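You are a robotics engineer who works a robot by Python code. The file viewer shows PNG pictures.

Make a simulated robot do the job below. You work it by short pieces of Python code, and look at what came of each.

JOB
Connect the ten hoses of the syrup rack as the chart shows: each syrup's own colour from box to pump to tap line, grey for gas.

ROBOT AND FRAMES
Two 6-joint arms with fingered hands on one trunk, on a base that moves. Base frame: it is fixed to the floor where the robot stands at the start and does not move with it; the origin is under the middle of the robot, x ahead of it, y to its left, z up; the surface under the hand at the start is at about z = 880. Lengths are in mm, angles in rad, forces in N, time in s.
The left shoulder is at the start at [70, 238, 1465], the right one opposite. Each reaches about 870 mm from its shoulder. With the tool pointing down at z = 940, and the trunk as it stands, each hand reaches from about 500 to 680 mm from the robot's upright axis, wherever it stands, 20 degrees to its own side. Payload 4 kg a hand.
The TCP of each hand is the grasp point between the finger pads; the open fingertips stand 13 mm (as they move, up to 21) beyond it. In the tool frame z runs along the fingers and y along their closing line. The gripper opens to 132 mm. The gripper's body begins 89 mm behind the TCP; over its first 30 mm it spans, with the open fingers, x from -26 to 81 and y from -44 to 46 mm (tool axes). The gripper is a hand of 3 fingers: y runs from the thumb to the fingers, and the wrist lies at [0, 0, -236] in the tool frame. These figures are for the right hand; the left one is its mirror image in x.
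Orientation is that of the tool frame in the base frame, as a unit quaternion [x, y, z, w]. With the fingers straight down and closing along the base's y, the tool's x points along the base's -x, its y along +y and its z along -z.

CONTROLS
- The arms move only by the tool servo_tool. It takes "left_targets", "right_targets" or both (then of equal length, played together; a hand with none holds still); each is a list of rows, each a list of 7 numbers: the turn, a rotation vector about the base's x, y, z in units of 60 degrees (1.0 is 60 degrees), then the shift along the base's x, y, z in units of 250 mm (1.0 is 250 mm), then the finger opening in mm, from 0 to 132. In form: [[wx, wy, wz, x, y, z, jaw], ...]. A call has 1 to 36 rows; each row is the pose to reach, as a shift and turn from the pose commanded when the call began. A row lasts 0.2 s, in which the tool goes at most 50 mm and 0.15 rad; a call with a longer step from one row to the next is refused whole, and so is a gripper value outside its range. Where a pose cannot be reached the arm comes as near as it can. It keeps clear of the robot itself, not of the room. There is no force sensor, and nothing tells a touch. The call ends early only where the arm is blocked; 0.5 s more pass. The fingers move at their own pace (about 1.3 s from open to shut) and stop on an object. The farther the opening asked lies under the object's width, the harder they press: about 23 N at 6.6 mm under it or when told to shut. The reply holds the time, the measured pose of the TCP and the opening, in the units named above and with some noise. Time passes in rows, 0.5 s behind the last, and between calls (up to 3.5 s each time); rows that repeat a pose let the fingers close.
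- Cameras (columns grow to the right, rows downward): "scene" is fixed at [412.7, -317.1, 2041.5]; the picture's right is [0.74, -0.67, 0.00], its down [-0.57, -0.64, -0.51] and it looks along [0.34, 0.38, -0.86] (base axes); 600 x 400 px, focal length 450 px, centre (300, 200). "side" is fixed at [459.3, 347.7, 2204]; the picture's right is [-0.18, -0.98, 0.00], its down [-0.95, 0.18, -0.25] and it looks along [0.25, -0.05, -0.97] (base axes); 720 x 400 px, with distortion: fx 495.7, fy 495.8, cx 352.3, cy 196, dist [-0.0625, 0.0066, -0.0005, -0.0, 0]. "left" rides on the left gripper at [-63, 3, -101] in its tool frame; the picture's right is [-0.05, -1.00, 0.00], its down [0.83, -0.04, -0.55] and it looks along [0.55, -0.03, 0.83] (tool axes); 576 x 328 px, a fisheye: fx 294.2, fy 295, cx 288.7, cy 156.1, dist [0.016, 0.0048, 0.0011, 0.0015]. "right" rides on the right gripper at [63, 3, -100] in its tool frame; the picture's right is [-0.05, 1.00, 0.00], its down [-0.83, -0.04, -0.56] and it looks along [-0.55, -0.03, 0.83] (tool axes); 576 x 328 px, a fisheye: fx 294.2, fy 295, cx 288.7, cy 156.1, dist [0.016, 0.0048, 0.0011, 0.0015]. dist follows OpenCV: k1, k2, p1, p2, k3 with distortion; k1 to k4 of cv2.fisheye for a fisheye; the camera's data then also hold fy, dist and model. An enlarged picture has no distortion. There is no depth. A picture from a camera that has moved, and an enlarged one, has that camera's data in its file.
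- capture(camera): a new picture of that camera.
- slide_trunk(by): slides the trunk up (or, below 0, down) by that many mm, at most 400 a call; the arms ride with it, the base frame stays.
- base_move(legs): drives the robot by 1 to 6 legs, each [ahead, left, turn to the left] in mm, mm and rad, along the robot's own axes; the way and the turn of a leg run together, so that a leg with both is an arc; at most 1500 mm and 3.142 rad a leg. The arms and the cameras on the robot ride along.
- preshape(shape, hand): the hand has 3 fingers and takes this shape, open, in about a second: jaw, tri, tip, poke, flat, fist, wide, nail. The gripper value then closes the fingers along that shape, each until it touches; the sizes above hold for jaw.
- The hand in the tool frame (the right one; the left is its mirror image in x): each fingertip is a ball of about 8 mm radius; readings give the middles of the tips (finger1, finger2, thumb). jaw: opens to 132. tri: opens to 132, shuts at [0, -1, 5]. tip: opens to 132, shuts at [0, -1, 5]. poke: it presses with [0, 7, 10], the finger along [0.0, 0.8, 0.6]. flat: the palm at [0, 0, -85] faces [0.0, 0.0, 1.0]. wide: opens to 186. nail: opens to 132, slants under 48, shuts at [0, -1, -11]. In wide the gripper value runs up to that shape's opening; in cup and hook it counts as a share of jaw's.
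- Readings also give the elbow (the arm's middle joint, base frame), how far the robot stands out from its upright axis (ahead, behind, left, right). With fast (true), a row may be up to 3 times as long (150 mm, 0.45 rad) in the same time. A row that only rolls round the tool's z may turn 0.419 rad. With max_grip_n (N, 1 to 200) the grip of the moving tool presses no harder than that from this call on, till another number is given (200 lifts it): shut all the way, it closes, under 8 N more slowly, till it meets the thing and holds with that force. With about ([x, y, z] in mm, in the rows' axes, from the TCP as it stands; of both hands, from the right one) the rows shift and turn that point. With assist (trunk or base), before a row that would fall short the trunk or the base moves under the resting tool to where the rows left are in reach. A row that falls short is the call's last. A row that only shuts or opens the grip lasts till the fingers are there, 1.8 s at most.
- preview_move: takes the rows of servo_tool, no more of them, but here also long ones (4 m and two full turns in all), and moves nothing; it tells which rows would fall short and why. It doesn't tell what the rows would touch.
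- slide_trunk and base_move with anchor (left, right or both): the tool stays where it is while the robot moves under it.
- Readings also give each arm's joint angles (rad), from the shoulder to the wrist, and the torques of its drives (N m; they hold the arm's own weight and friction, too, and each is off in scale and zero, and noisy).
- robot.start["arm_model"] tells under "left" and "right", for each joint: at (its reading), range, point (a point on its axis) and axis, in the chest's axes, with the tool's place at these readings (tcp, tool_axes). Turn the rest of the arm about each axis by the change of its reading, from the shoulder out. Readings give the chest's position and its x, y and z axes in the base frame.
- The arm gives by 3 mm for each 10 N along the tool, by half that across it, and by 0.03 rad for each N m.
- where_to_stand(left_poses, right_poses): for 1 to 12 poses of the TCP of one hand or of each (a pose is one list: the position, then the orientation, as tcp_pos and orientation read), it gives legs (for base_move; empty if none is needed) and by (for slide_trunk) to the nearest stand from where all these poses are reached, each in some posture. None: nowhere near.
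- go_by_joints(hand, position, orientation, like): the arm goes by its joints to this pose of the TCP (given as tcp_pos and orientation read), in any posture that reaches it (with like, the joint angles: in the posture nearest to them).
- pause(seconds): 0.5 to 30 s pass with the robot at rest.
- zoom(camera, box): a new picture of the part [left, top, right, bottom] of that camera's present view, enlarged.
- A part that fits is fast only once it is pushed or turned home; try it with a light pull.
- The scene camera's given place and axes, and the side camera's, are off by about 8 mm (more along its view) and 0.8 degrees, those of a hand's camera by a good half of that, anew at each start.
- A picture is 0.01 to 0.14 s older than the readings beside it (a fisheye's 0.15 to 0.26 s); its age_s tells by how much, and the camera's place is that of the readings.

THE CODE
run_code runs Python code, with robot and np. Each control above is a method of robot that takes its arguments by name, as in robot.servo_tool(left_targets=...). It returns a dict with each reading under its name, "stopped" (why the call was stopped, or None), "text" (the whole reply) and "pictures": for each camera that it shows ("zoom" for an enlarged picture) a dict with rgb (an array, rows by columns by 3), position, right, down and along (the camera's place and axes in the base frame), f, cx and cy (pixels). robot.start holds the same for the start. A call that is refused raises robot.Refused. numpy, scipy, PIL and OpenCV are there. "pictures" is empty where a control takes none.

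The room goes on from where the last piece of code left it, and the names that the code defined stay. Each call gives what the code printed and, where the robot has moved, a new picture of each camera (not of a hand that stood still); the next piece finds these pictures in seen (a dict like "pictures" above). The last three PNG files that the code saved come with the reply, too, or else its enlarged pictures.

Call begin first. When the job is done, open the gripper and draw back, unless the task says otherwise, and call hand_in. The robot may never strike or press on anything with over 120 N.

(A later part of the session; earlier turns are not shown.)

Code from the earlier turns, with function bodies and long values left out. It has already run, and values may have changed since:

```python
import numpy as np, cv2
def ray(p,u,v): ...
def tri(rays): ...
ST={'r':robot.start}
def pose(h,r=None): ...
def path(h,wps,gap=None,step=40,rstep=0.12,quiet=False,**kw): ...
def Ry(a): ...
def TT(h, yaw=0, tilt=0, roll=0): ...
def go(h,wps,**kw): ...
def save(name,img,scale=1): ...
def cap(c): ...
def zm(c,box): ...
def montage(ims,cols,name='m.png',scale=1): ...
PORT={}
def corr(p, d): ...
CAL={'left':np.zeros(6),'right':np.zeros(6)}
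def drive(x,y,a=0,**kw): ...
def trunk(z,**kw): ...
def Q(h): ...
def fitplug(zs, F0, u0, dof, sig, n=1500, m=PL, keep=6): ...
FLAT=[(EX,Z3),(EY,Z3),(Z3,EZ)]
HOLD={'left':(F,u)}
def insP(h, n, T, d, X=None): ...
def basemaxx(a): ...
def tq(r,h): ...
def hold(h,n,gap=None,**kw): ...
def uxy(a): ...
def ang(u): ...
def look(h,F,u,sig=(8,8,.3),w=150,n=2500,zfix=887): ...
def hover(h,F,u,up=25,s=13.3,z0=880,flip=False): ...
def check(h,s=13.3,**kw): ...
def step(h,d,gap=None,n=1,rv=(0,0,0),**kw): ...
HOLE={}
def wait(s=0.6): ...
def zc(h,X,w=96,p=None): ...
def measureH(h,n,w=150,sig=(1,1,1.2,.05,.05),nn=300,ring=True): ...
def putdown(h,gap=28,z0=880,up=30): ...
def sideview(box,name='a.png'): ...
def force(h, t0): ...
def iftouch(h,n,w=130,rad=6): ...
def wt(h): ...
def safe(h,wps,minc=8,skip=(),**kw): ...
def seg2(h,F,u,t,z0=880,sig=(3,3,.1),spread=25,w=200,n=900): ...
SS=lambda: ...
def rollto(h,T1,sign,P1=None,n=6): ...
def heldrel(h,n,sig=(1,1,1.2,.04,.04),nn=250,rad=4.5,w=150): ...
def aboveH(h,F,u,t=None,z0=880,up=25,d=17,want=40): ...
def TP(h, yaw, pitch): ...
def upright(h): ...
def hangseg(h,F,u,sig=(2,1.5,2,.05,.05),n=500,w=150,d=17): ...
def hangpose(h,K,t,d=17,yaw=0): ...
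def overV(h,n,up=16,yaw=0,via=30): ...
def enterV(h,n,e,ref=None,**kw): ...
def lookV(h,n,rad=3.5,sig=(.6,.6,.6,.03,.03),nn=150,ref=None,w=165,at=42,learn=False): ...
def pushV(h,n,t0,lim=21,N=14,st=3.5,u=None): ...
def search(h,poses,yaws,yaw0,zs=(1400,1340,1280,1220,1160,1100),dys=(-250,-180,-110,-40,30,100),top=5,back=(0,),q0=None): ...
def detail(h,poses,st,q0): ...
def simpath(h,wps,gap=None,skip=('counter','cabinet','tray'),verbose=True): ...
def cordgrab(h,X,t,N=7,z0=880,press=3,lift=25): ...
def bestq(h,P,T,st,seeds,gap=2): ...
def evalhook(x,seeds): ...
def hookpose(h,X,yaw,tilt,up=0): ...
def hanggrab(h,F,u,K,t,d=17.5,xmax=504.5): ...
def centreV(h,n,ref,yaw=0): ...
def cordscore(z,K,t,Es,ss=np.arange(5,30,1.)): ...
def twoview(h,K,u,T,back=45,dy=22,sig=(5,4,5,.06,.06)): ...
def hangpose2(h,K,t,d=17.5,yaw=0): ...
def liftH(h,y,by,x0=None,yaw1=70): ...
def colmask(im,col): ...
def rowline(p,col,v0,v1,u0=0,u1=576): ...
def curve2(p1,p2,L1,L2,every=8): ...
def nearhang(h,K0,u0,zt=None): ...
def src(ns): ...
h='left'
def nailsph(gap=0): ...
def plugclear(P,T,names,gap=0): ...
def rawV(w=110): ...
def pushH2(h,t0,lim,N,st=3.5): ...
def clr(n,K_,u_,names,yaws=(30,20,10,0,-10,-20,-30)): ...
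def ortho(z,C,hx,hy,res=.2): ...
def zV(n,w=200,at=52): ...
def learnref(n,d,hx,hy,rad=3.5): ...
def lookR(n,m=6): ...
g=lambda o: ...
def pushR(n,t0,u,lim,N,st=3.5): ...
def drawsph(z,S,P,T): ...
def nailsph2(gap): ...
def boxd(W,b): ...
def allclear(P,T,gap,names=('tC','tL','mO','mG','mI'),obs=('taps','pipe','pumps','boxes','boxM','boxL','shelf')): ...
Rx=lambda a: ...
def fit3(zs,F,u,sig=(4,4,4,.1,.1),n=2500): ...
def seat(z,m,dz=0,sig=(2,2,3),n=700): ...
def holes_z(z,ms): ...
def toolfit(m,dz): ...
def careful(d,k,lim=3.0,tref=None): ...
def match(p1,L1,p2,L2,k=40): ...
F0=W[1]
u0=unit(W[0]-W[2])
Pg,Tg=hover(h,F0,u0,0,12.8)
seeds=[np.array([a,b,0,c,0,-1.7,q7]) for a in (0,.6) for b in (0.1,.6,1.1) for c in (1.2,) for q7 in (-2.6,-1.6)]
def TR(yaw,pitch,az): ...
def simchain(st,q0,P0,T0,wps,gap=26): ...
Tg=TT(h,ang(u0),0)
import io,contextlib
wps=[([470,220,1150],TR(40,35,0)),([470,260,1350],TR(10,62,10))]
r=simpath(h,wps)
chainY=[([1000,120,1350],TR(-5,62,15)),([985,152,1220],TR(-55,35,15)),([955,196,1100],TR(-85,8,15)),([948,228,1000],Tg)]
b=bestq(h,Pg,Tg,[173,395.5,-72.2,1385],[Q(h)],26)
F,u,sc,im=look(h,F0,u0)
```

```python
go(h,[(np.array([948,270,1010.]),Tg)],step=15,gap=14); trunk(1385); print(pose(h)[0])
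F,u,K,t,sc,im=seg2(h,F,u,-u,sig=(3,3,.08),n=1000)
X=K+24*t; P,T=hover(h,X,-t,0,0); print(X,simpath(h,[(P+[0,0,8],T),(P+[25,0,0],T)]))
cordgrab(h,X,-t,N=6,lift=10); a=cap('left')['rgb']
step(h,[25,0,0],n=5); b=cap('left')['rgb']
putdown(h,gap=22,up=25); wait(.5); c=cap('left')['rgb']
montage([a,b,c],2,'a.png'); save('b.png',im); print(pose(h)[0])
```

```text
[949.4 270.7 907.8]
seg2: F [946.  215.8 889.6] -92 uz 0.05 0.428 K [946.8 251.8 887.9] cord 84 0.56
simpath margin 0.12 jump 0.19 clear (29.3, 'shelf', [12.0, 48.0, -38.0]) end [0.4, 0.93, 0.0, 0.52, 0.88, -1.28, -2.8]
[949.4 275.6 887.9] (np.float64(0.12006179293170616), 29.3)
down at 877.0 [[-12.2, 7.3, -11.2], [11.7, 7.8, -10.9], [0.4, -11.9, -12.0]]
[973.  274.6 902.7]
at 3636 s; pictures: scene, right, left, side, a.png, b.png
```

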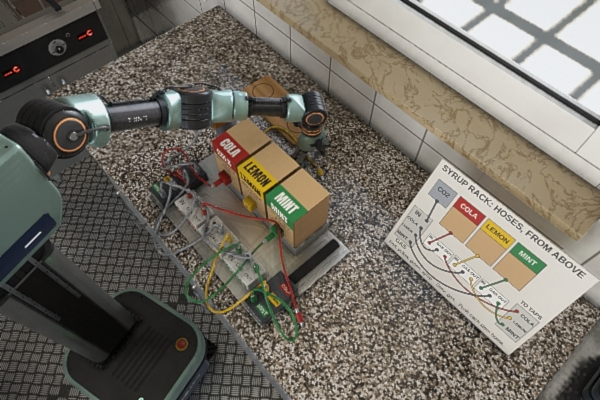

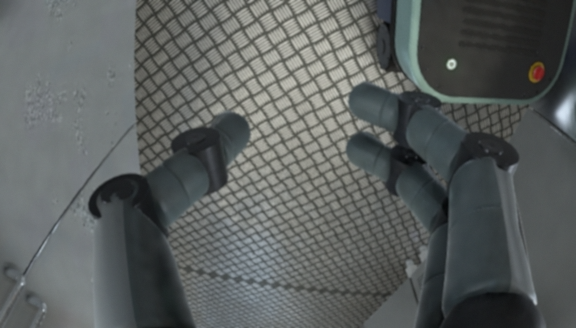

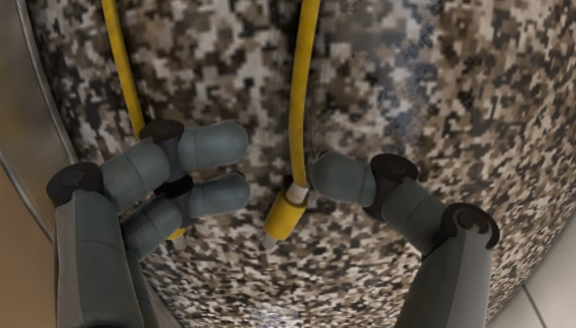

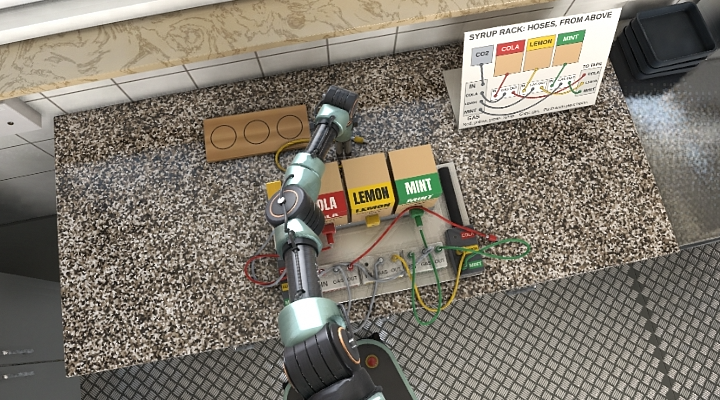

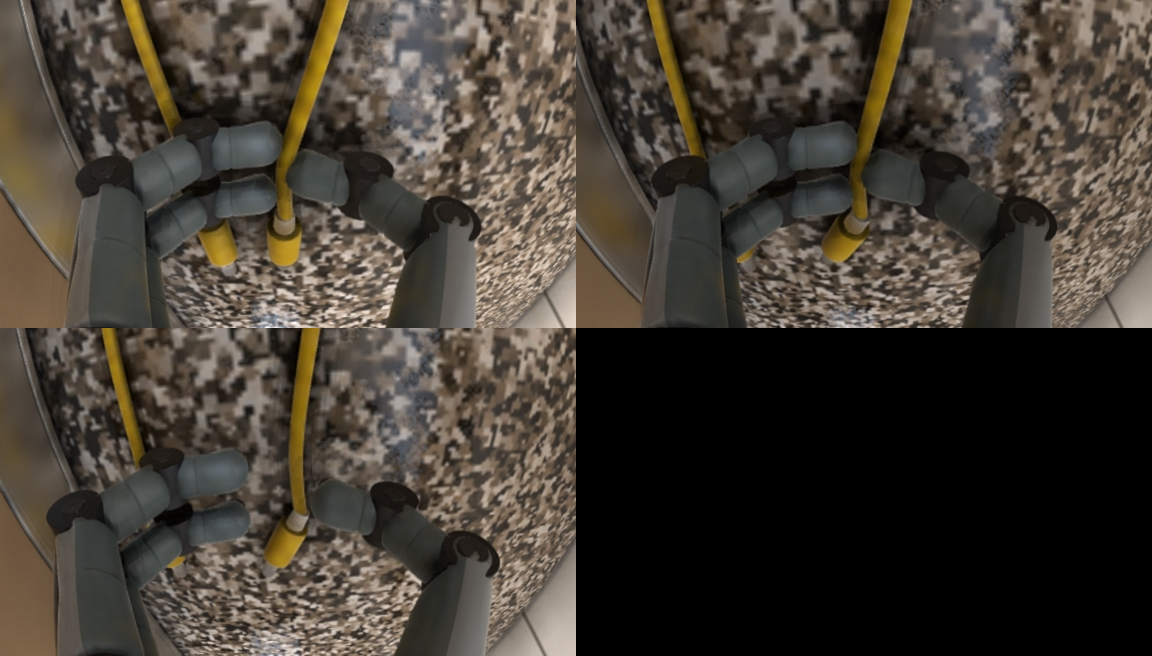

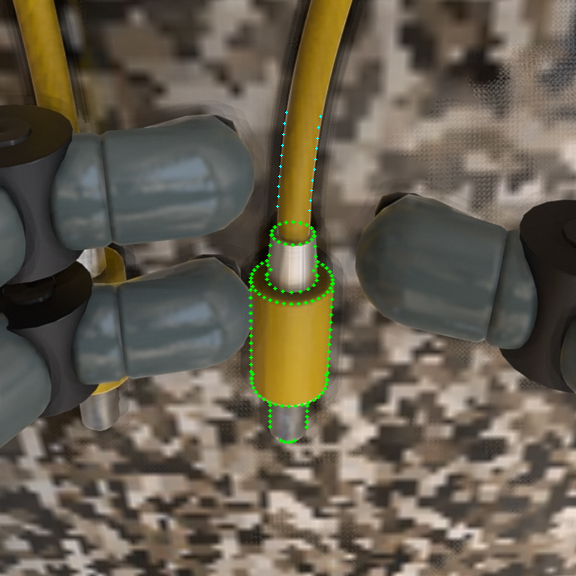

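```python
go(h,[(np.array([966,235,905.]),TT(h,-95,0))],step=10,gap=26)
F,u,sc,im=look(h,np.array([961,222,887.]),uxy(-118)); save('a.png',im)
for yw in (ang(u),-110,-105,-100):
    P,T=hover(h,F-12.8*u,uxy(yw),0,0); print(round(yw),simpath(h,[(P+[0,0,10],T),(P-[0,0,3],T)]))
```

```text
look [965.9 214.2 888.8] -115.5 0.482
no IK at [970.2 227.2 890.7]
-116 None
no IK at [971.4 225.7 887. ]
-110 None
no IK at [971.4 225.7 874. ]
-105 None
no IK at [971.4 225.7 874. ]
-100 None
at 3638 s; pictures: scene, left, side, a.png
```

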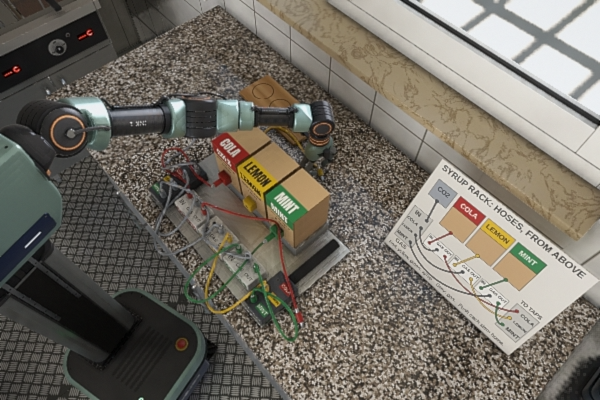

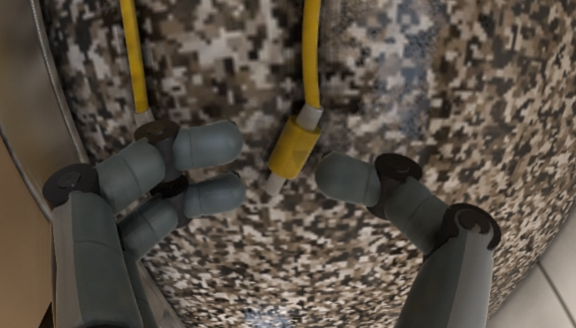

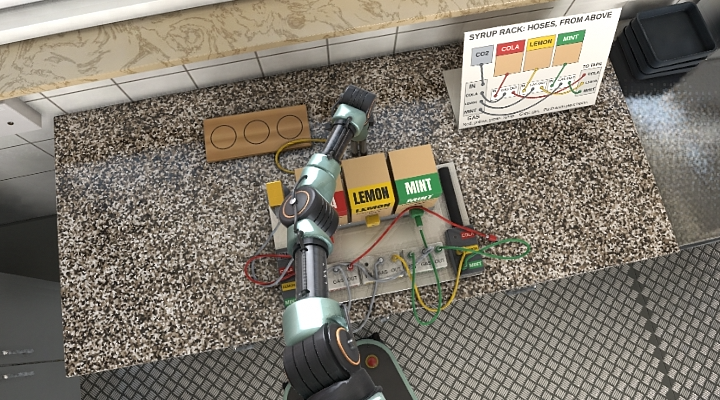

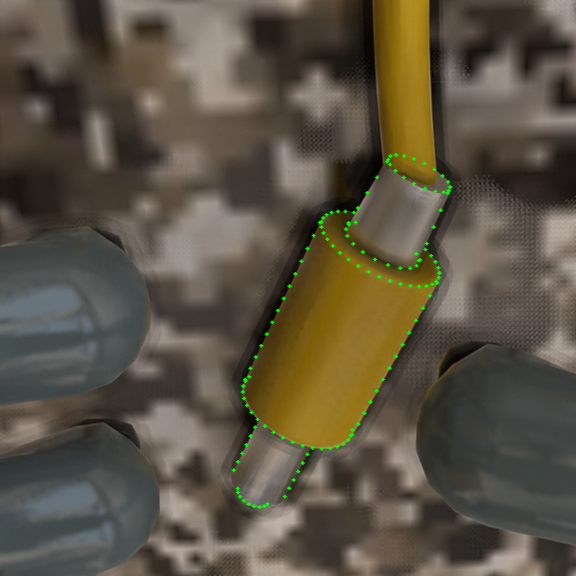

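```python
P0,T0=pose(h)
for S in ([174,395,-72,1345],[174,355,-72,1365],[178,355,-75,1365]):
  for yw in (-115,-108):
    P,T=hover(h,F-12.8*u,uxy(yw),0,0); print(S,yw,end=' '); simchain(S,Q(h),P0,T0,[(P+[0,0,10],T),(P-[0,0,3],T)])
```

```text
[174, 395, -72, 1345] -115 no IK at [971.4 225.7 887. ]
[174, 395, -72, 1345] -108 margin 0.07 jump 0.11 clear (15.9, 'boxes', 'arm6') end [0.53, 0.9, 0.0, 0.57, 0.76, -1.39, -2.93]
[174, 355, -72, 1365] -115 no IK at [971.4 225.7 887. ]
[174, 355, -72, 1365] -108 margin 0.05 jump 0.11 clear (21.5, 'boxes', 'arm6') end [0.38, 0.94, 0.0, 0.61, 0.88, -1.34, -2.95]
[178, 355, -75, 1365] -115 no IK at [971.4 225.7 874. ]
[178, 355, -75, 1365] -108 margin 0.11 jump 0.11 clear (24.3, 'boxes', 'arm6') end [0.19, 1.02, 0.0, 0.7, 1.05, -1.3, -2.89]
at 3638 s; pictures: none, as the robot has not moved
```

```python
step(h,[0,0,20],n=2); drive(177,355,-75,anchor='left'); trunk(1365); print(pose(h)[0],Q(h))
ug=uxy(-106); P,T=hover(h,F-12.8*u,ug,0,0); r=simpath(h,[(P+[0,0,10],T),(P-[0,0,3],T)]); assert r
go(h,[(P+[0,0,14],T)],step=6); wait(.5)
z=zc(h,F-12*u,150); F2,u2,sc=fitplug(z,[F[0],F[1],888],u,FLAT,(2,2,.04),n=400,keep=3); print(F2,ang(u2),sc)
if sc>.25: P,T=hover(h,F2-12.8*u2,ug,0,0)
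path(h,[(P+[0,0,5],T),(P-[0,0,3],T)],step=5)
r=hold(h,6,gap=0,max_grip_n=15); r=step(h,[0,0,22],n=3); print(r[h+'_fingertips'])
im=check(h,s=12.8); save('a.png',im)
```

```text
base [179.7, 354.4, -1.308] None
[966.4 234.4 906.4] [-0.1  1.2  0.   0.9  1.3 -1.3 -2.5]
simpath margin 0.15 jump 0.1 clear (24.3, 'boxes', 'arm6') end [0.19, 1.02, 0.0, 0.7, 1.05, -1.3, -2.85]
[966.  213.9 888. ] -115.51014622504564 0.344
[[-12.4, 12.8, -11.7], [11.3, 12.8, -12.0], [0.3, -15.6, -13.7]]
inhand [ 13.3  -1.1 -12.9] [1.0, 0.008, -0.003] 0.312
at 3649 s; pictures: scene, right, left, side, a.png
```

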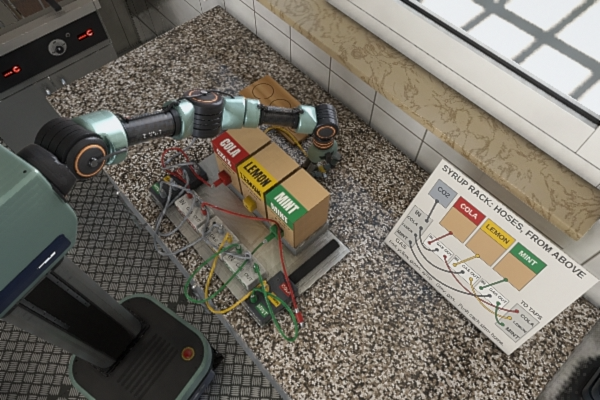

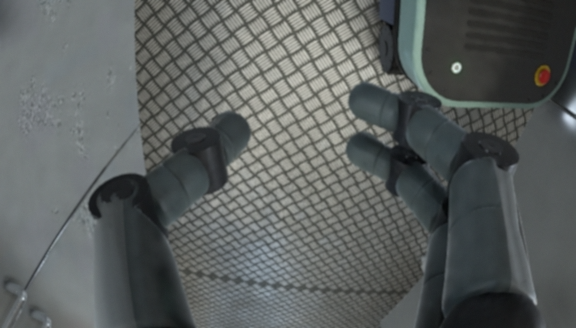

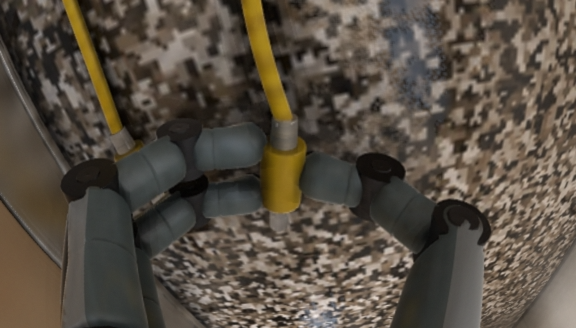

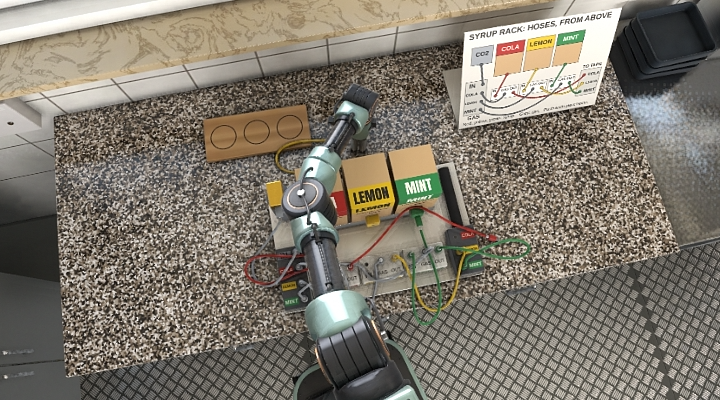

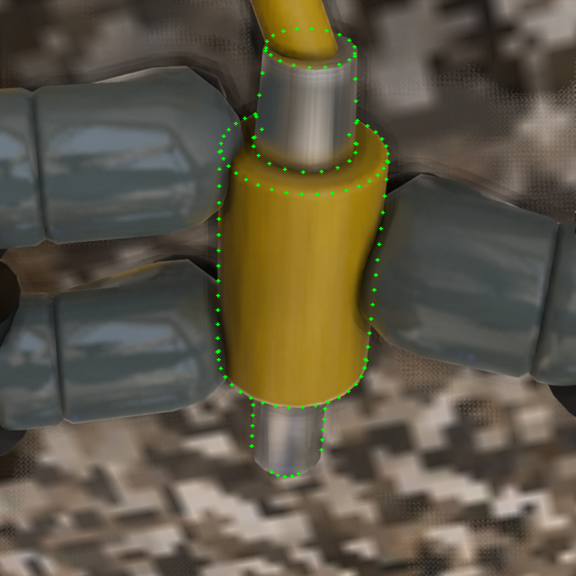

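```python
trunk(1490); go(h,[(np.array([955,222,1020.]),TT(h,-95,0))],step=10); drive(172,395,-72,anchor='left')
wps=[(np.array(p,float),t) for p,t in [([958,196,1100],TR(-85,8,15)),([985,152,1220],TR(-55,35,15)),([1000,120,1350],TR(-5,62,15))]]
r=simpath(h,wps); assert r and r[0]>.04; go(h,wps,step=20); a=cap('side')['rgb']
wps=[(np.array(p,float),t) for p,t in [([1000,120,1520],TR(15,85,15)),([990,120,1680],TR(15,90,15))]]
r=simpath(h,wps); assert r and r[0]>.04; go(h,wps,step=20); wait(2)
im=check(h,s=13.3); save('b.png',im); save('a.png',a); print(pose(h)[0],Q(h))
```

```text
base [172.6, 395.7, -1.259] None
simpath margin 0.27 jump 0.1 clear (43.2, 'boxes', [12.0, 45.0, -38.0]) end [0.62, 0.75, 0.0, 1.47, -0.39, -1.72, -0.89]
simpath margin 0.29 jump 0.05 clear (176.6, 'boxes', 'arm3') end [1.19, 0.59, 0.0, 1.41, -0.95, -1.46, -1.06]
inhand [ 14.   -1.5 -11.7] [1.0, -0.004, -0.025] 0.387
[ 987.5  121.1 1679.9] [ 1.2  0.6  0.   1.4 -0.9 -1.5 -1.1]
at 3670 s; pictures: scene, right, left, side, b.png, a.png
```

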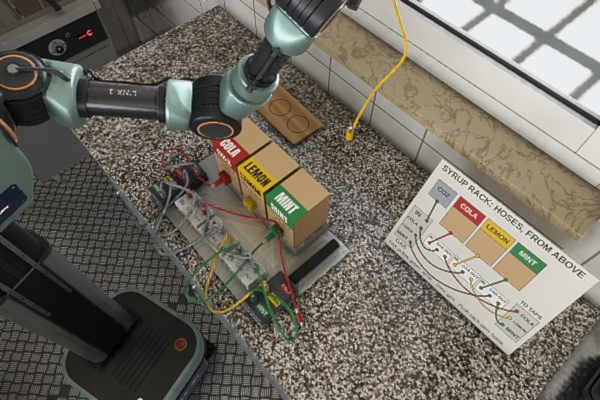

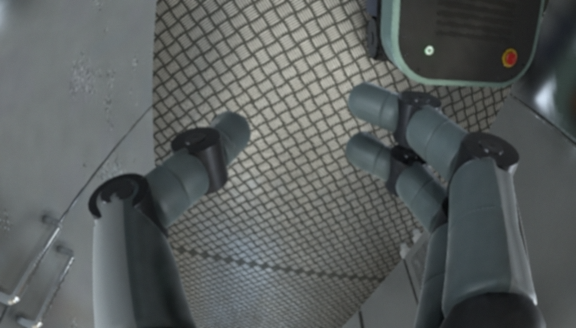

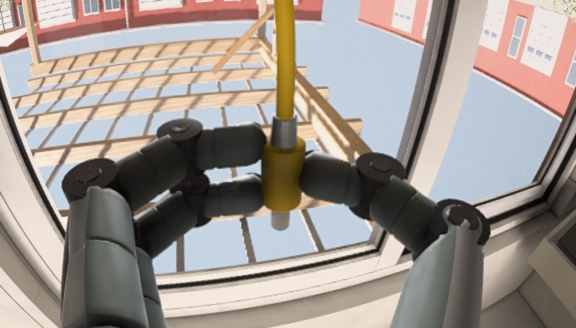

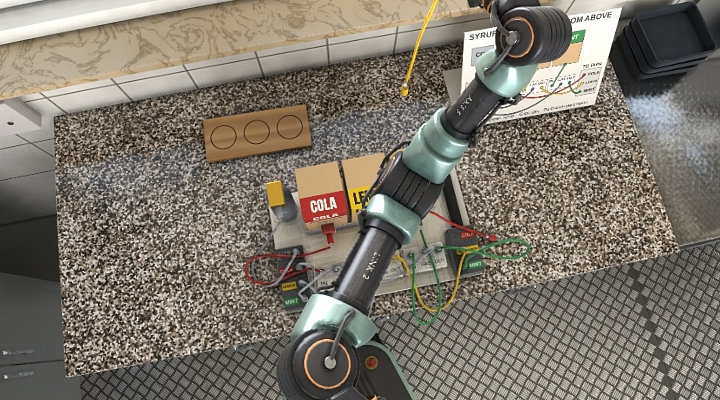

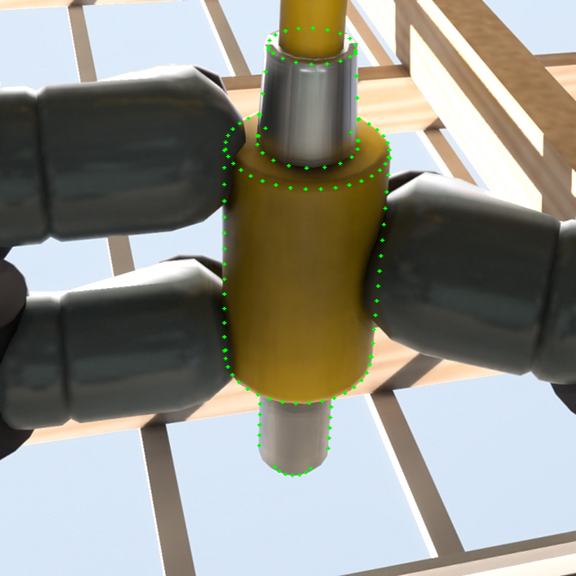

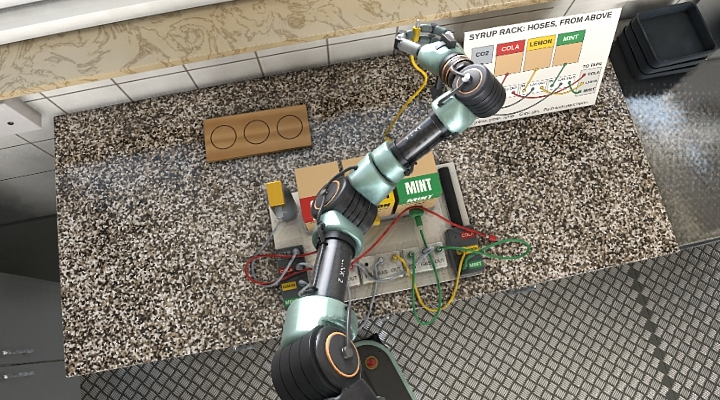

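```python
pa=corr(cap('side'),CAL['side']); pb=corr(cap('scene'),CAL['scene']); e=tri([ray(pa,405,96),ray(pb,349,140)]); print(e); assert e[0][2]>1125
wps=[(np.array([830,0,1690.]),TR(-28,90,-28)),(np.array([640,-90,1690.]),TR(-72,88,-72))]
r=simpath(h,wps); assert r and r[0]>.04; go(h,wps,step=25)
drive(60,395,-72); drive(0,395,-36); drive(-60,395,0); wait(1); print(pose(h)[0],Q(h))
im=check(h,s=14); save('b.png',im)
```

```text
(array([ 954.1,  127.2, 1164.6]), [0.45, 0.45])
simpath margin 0.35 jump 0.07 clear (234.3, 'wall', [-12.0, 8.0, 4.0]) end [1.12, 0.32, 0.0, 2.08, 0.29, -1.65, -1.41]
base [57.3, 397.5, -1.265] None
base [-0.6, 396.6, -0.649] None
base [-63.7, 390.8, -0.001] None
[ 545.6  693.2 1691. ] [ 1.1  0.3  0.   2.1  0.3 -1.7 -1.4]
inhand [ 13.8  -1.7 -11.6] [1.0, -0.006, -0.018] 0.332
at 3690 s; pictures: scene, right, left, side, b.png
```

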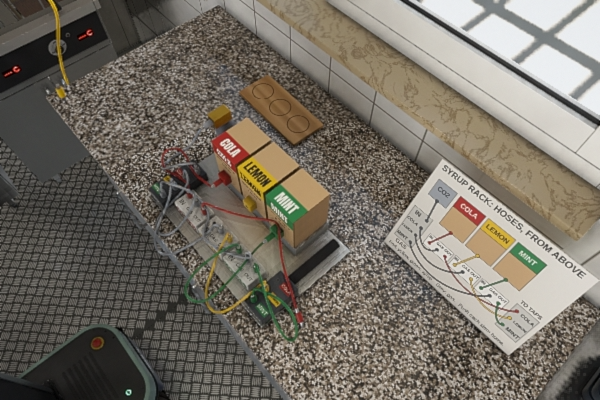

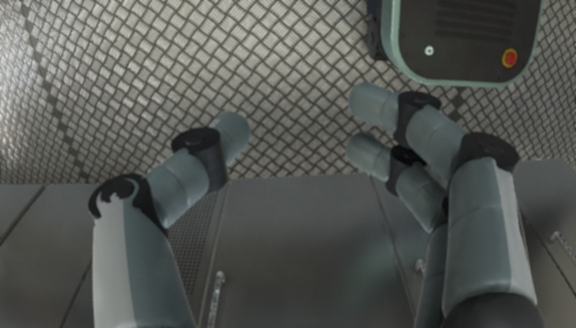

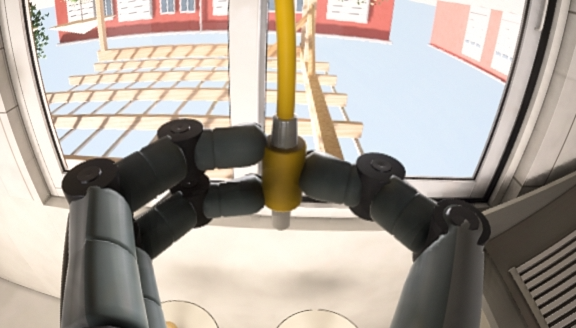

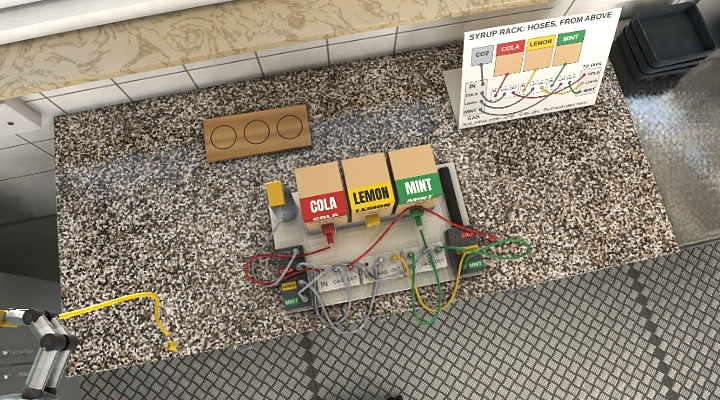

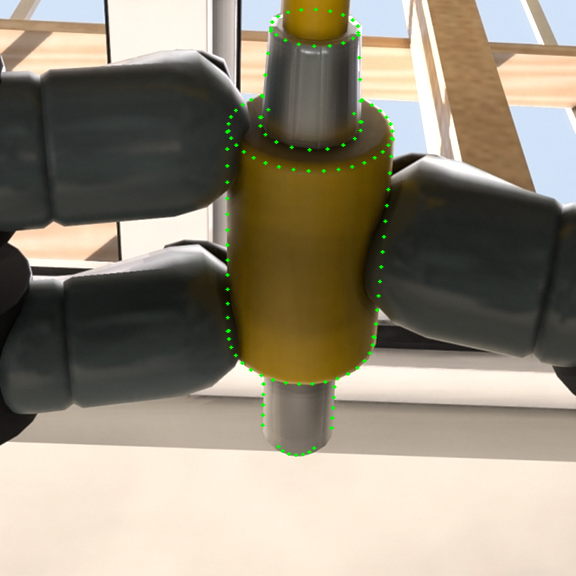

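```python
drive(-235,300,0); wait(1)
P,T=pose(h); wps=[(np.array([365,P[1],1480.]),TP(h,0,85))]; go(h,wps,step=25)
drive(-235,-130,0); wait(1); y=160
wps=[([385,y,1340],TP(h,0,68)),([385,y,1200],TP(h,0,40)),([340,y,1055],TP(h,0,3))]
r=simpath(h,wps); assert r and r[0]>.05
safe(h,wps,step=20); wait(2); im=check(h,s=14); print(pose(h)[0])
zR1=sideview([325,190,445,290],'a.png')
z=zm('scene',[185,165,305,265]); zR2=corr(z['pictures']['zoom'] if 'pictures' in z else z,CAL['scene']); save('b.png',zR2['rgb'])
```

```text
base [-240.8, 304.7, -0.004] None
base [-228.8, -129.4, 0.003] None
simpath margin 0.19 jump 0.09 clear (236.0, 'taps', [12.0, 27.0, -10.0]) end [0.51, 0.12, 0.0, 1.36, 0.11, -1.82, -1.6]
inhand [ 13.2  -1.7 -12.4] [0.999, -0.003, -0.055] 0.318
[ 338.5  159.  1054.7]
at 3722 s; pictures: scene, right, left, side, a.png, b.png
```

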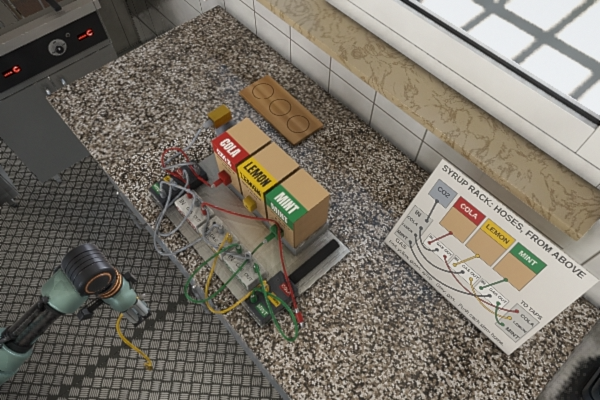

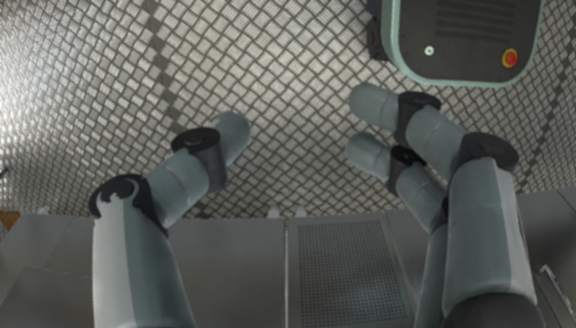

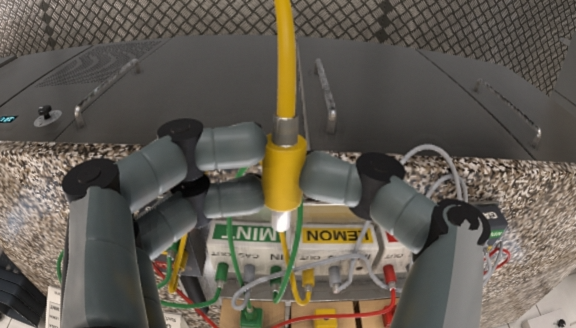

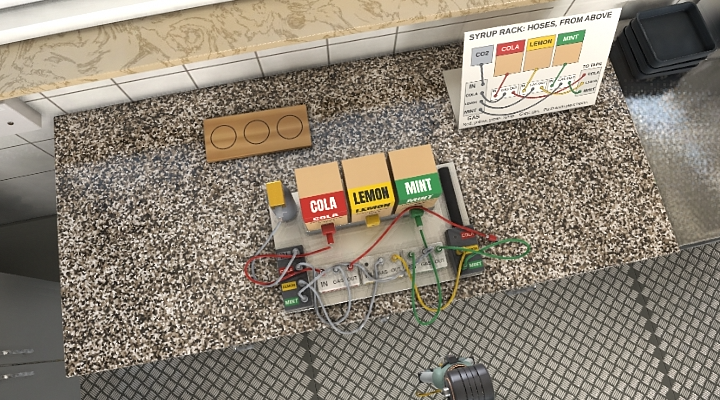

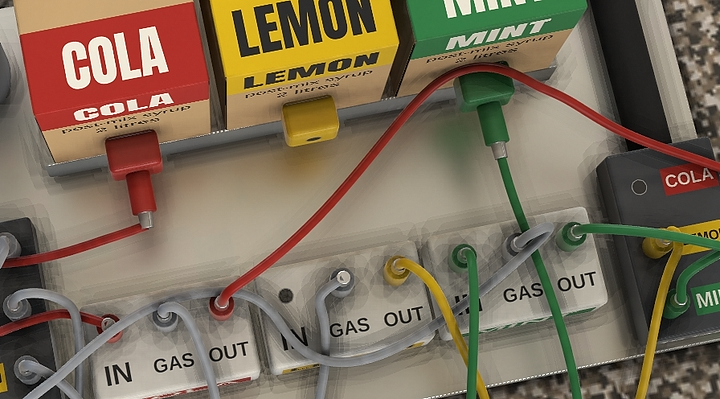

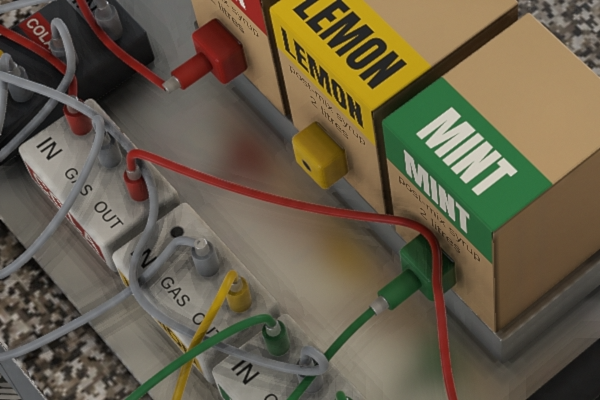

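```python
RC=match(zR1,[(235,288),(270,260),(310,224),(350,181),(390,129),(425,93)],zR2,[(135,155),(165,164),(215,183),(270,199),(330,211),(385,219),(420,225)],k=25)
drive(-100,-130,0); a=cap('scene')['rgb'][200:400,100:330]
drive(-10,-130,0); wait(1); print(pose(h)[0]); b=cap('scene')['rgb'][200:400,100:330]
montage([a,b],2,'a.png',2.5)
```

```text
(235, 288) [618.7 310.8 990.5] 0.03
(270, 260) [631.2 286.2 992.9] 0.17
(310, 224) [649.6 256.9 986.9] 0.14
(350, 181) [672.7 226.  981.2] 0.2
(390, 129) [702.4 193.1 974.1] 0.06
(425, 93) [720.4 166.8 979.6] 0.0
base [-102.0, -128.9, 0.0] None
base [-7.5, -128.5, -0.002] None
[ 560.3  157.1 1055.1]
at 3728 s; pictures: scene, right, left, side, a.png
```

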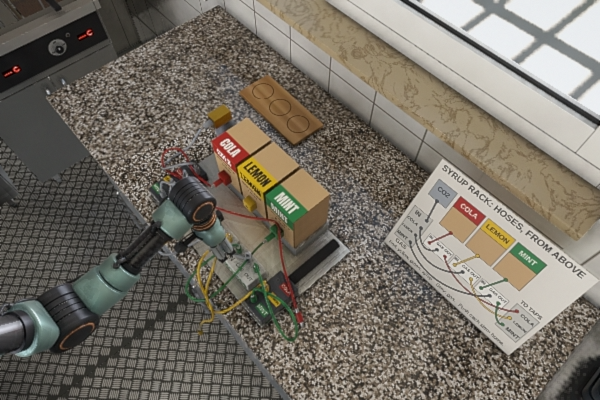

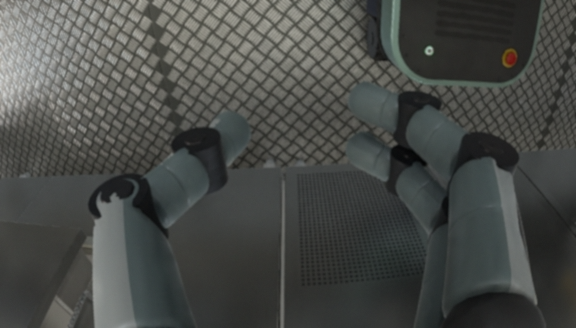

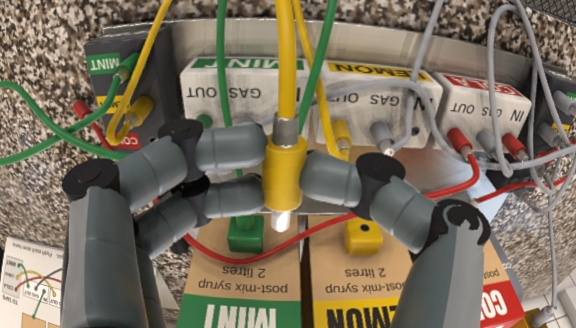

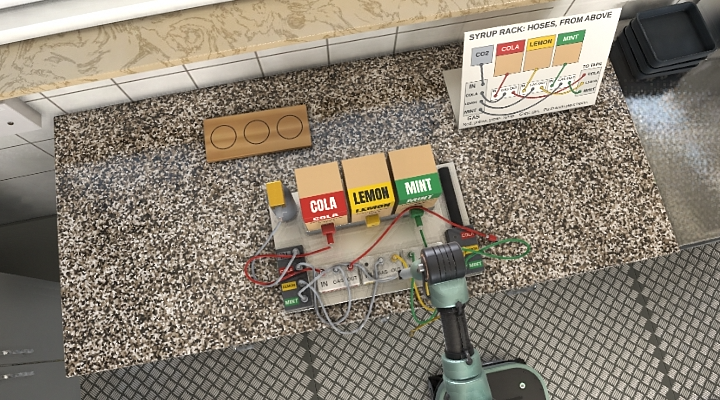

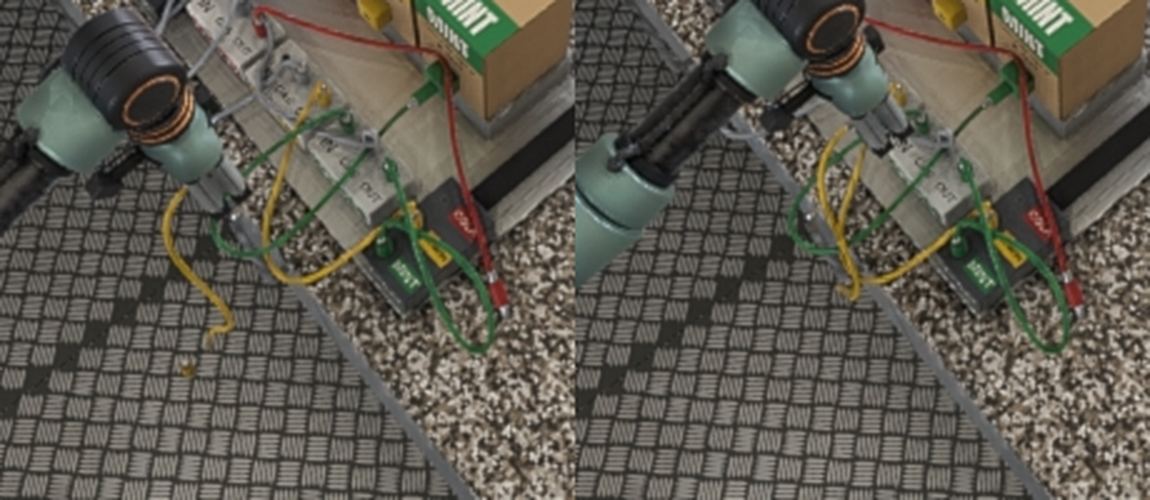

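```python
n='boxL'
drive(40,-100,0); drive(85,-62,0); print(pose(h)[0]); im=check(h,s=13.3)
T=Ry(1.5)@TT(h,0.6,0); P=insP(h,n,T,12,X=PORT[n]+[2,1,0]); print(P,allclear(P,T,12,names=('lG','lO','cO'),obs=('pumps','boxes','boxL')))
go(h,[([P[0],226,1030],T)],step=8); wait(.5); t0=tq(ST['r'],h); a=cap('left')['rgb']
go(h,[([P[0],227,985],T)],step=7); b=cap('left')['rgb']; print(force(h,t0))
go(h,[([P[0],232,968],T)],step=5); c=cap('left')['rgb']; print(force(h,t0))
go(h,[(P,T)],step=5); print(force(h,t0)); d_=cap('left')['rgb']
montage([a,b,c,d_],2,'a.png'); res=measureH(h,n); save('b.png',[x for x in res if isinstance(x,np.ndarray) and x.ndim==3][0])
```

```text
base [37.5, -104.8, -0.006] None
base [82.7, -60.5, -0.002] None
[ 659.1  226.  1052.7]
inhand [ 13.5  -1.6 -11.8] [0.999, 0.0, -0.051] 0.304
[664.6 240.9 958. ] {'lG': 28.5, 'lO': 26.0, 'cO': 50.1, 'pumps': 34.4, 'boxes': 7.3, 'boxL': 17.8}
[-0.4 -0.   0.3]
[-0.3 -1.   1.4]
[-0.3 -1.4  0.7]
ring r 4.444 0.55 dX [-0.3 -0.7  1.8]
F [ 13.5  -1.9 -11. ] u [1.0, -0.014, 0.002] 0.294 | ring 0.93 dX [ 0.  -0.7  1.5] hole-tip [array([ 8.9, -2.5,  1.9]), array([ 8.5, -2.5,  2.2])] if touching [ 0.  -2.8 10.8] tilt [-0.   0.5 -1.8]
at 3746 s; pictures: scene, right, left, side, a.png, b.png
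```

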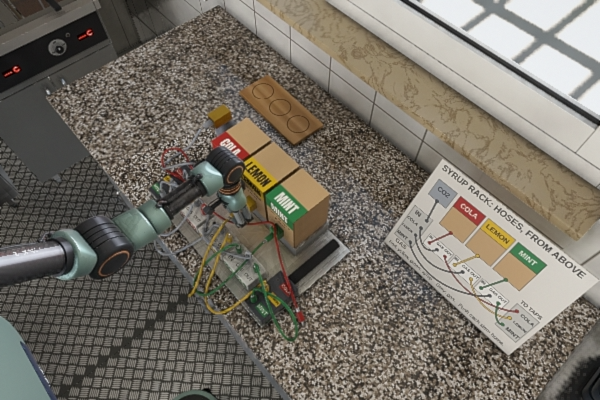

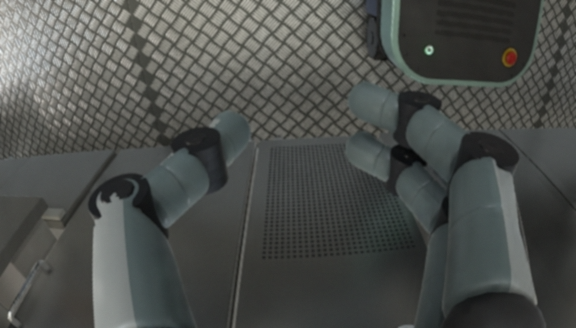

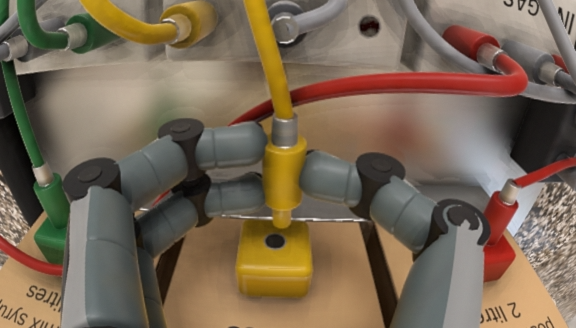

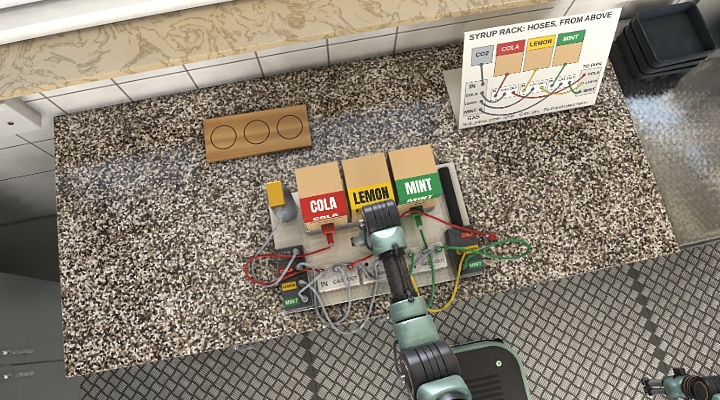

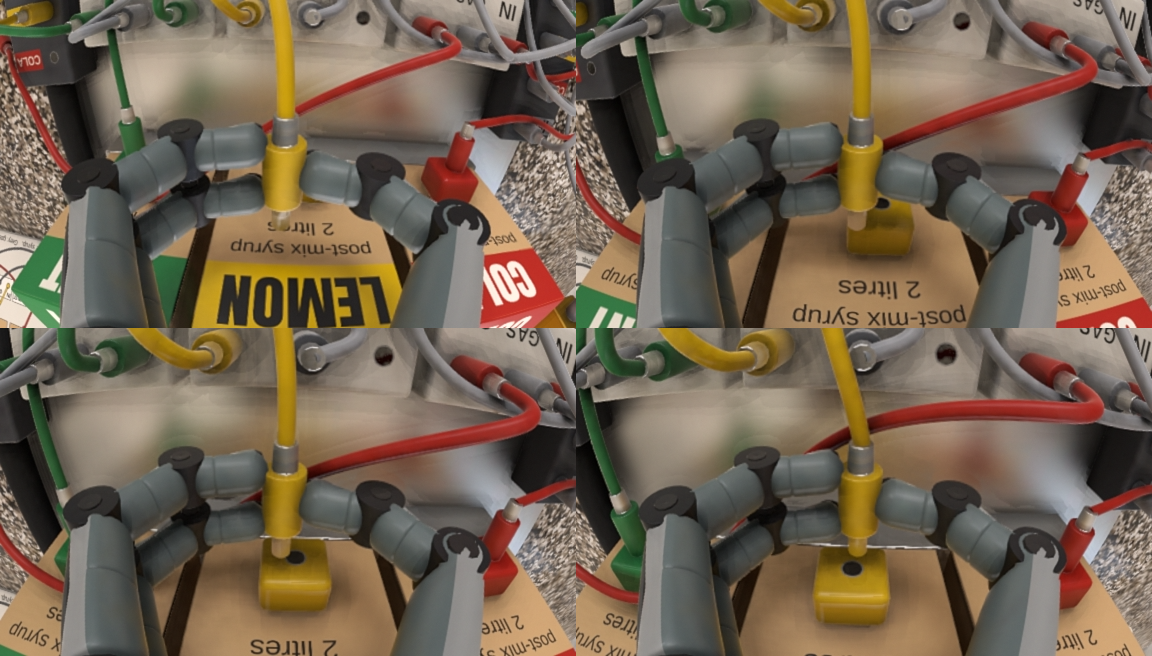

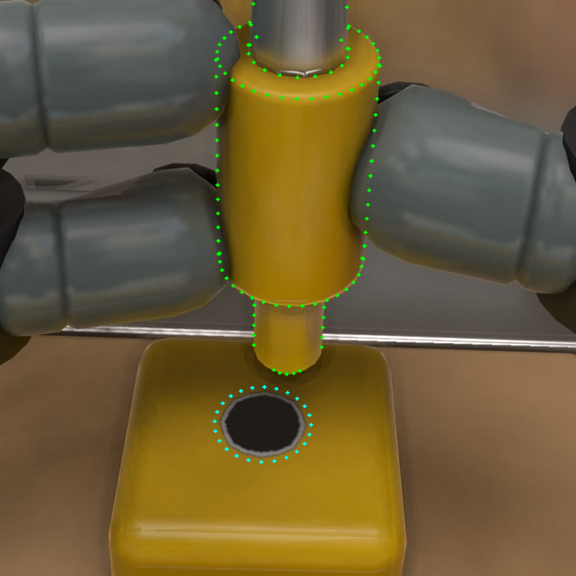

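```python
HOLE[n]=PORT[n]+[0,-.7,1.5]
P,T=pose(h); tipt=HOLD[h][0]+16*HOLD[h][1]; T1=Ry(-2.3)@T
step(h,T@tipt-T1@tipt+[4,-2.5-8.5,0],n=4,rv=(0,np.radians(-2.3),0)); step(h,[1.5,0,0],n=2); wait(.5); t0=tq(ST['r'],h)
for i in range(9):
    step(h,[1.4,0,0],n=2); f=force(h,t0); print(i,f,pose(h)[0])
    if f[0]<-2.2: break
wv,k,s,im,X,tip=iftouch(h,n); save('a.png',im); print(X,tip)
```

```text
0 [-0.  -0.2 -0.3] [672.5 229.8 957.6]
1 [-0.  -0.1 -0.3] [674.5 230.4 957.9]
2 [-0.  -0.2 -0.7] [674.9 230.6 958.1]
3 [-0.1 -0.  -1. ] [675.4 231.  958.1]
4 [-3.8 -0.2 -0. ] [676.4 230.9 957.2]
  touch-offset [-0.1, 9.2, 1.2] gap -2.2 F [ 13.2  -1.7 -10.7] u [1.0, -0.005, 0.002] 0.271 ring 0.44 1.0
[704.3 239.9 972.3] [706.6 230.9 969.1]
at 3754 s; pictures: scene, left, side, a.png
```

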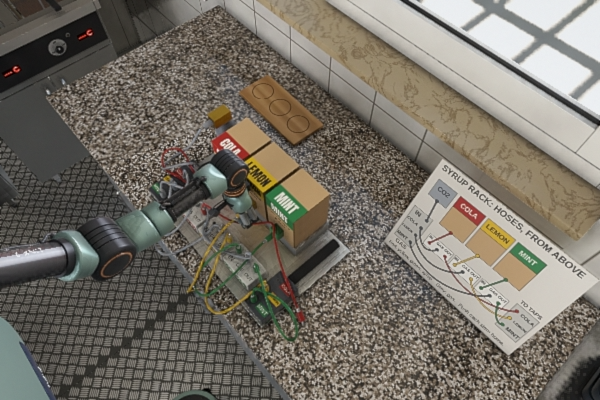

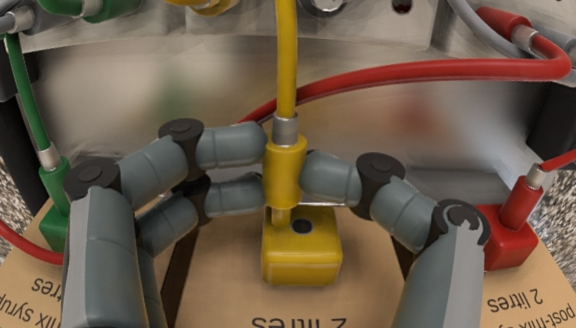

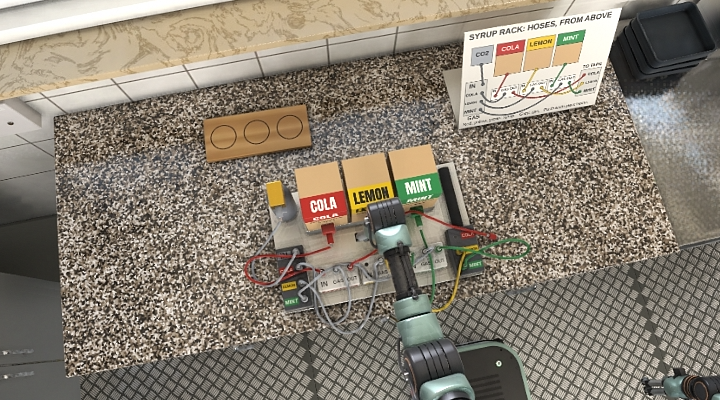

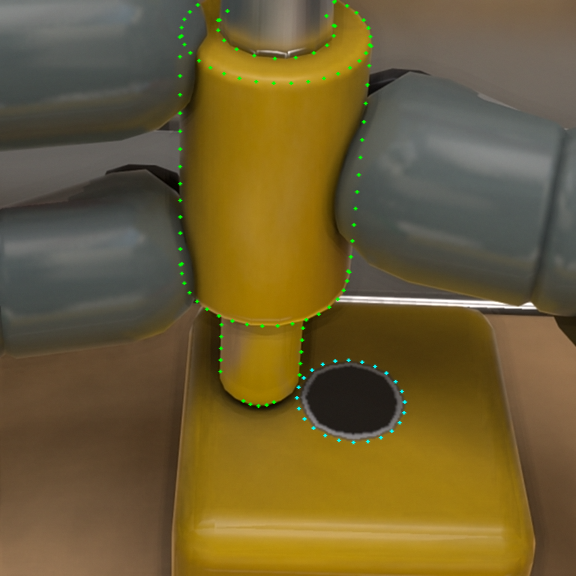

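```python
step(h,[-3.5,0,0],n=2); step(h,[0,9.2,1.1],n=4); wait(.5)
wv,k,s,im0,X,tip=iftouch(h,n)
if abs(wv[1])>.6: step(h,[0,wv[1],0],n=2)
ims=[]
for i in range(10):
    step(h,[2.2,0,0],n=2); f=force(h,t0); P,T=pose(h); print(f,P)
    ims.append(zc(h,P+T@np.array([16,-1.5,-11.]),130)['rgb'][::2,::2])
    if f[0]<(-4.5 if P[0]<678.5 else -8): break
montage(ims[-8:],4,'a.png',1.4)
```

```text
touch-offset [-0.0, 0.37, 0.75] gap 0.4 F [ 13.3  -1.8 -10.7] u [1.0, -0.012, 0.006] 0.257 ring 0.39 0.57
[ 0.  -0.6 -0.4] [676.7 240.2 959.8]
[ 0.  -0.3 -0.7] [680.  239.9 959.6]
[-2.1 -0.5 -0.1] [679.8 239.9 961.9]
[-4.5 -1.3 -0. ] [680.8 239.3 959.8]
[-3.4 -0.2 -0.6] [683.4 239.9 959.8]
[-4.2 -0.6 -0.8] [684.7 239.9 959.9]
[-6.3 -0.9 -0.6] [686.3 240.  960.2]
[-9.8  0.3  0.6] [686.9 240.1 958.9]
at 3763 s; pictures: scene, left, side, a.png
```

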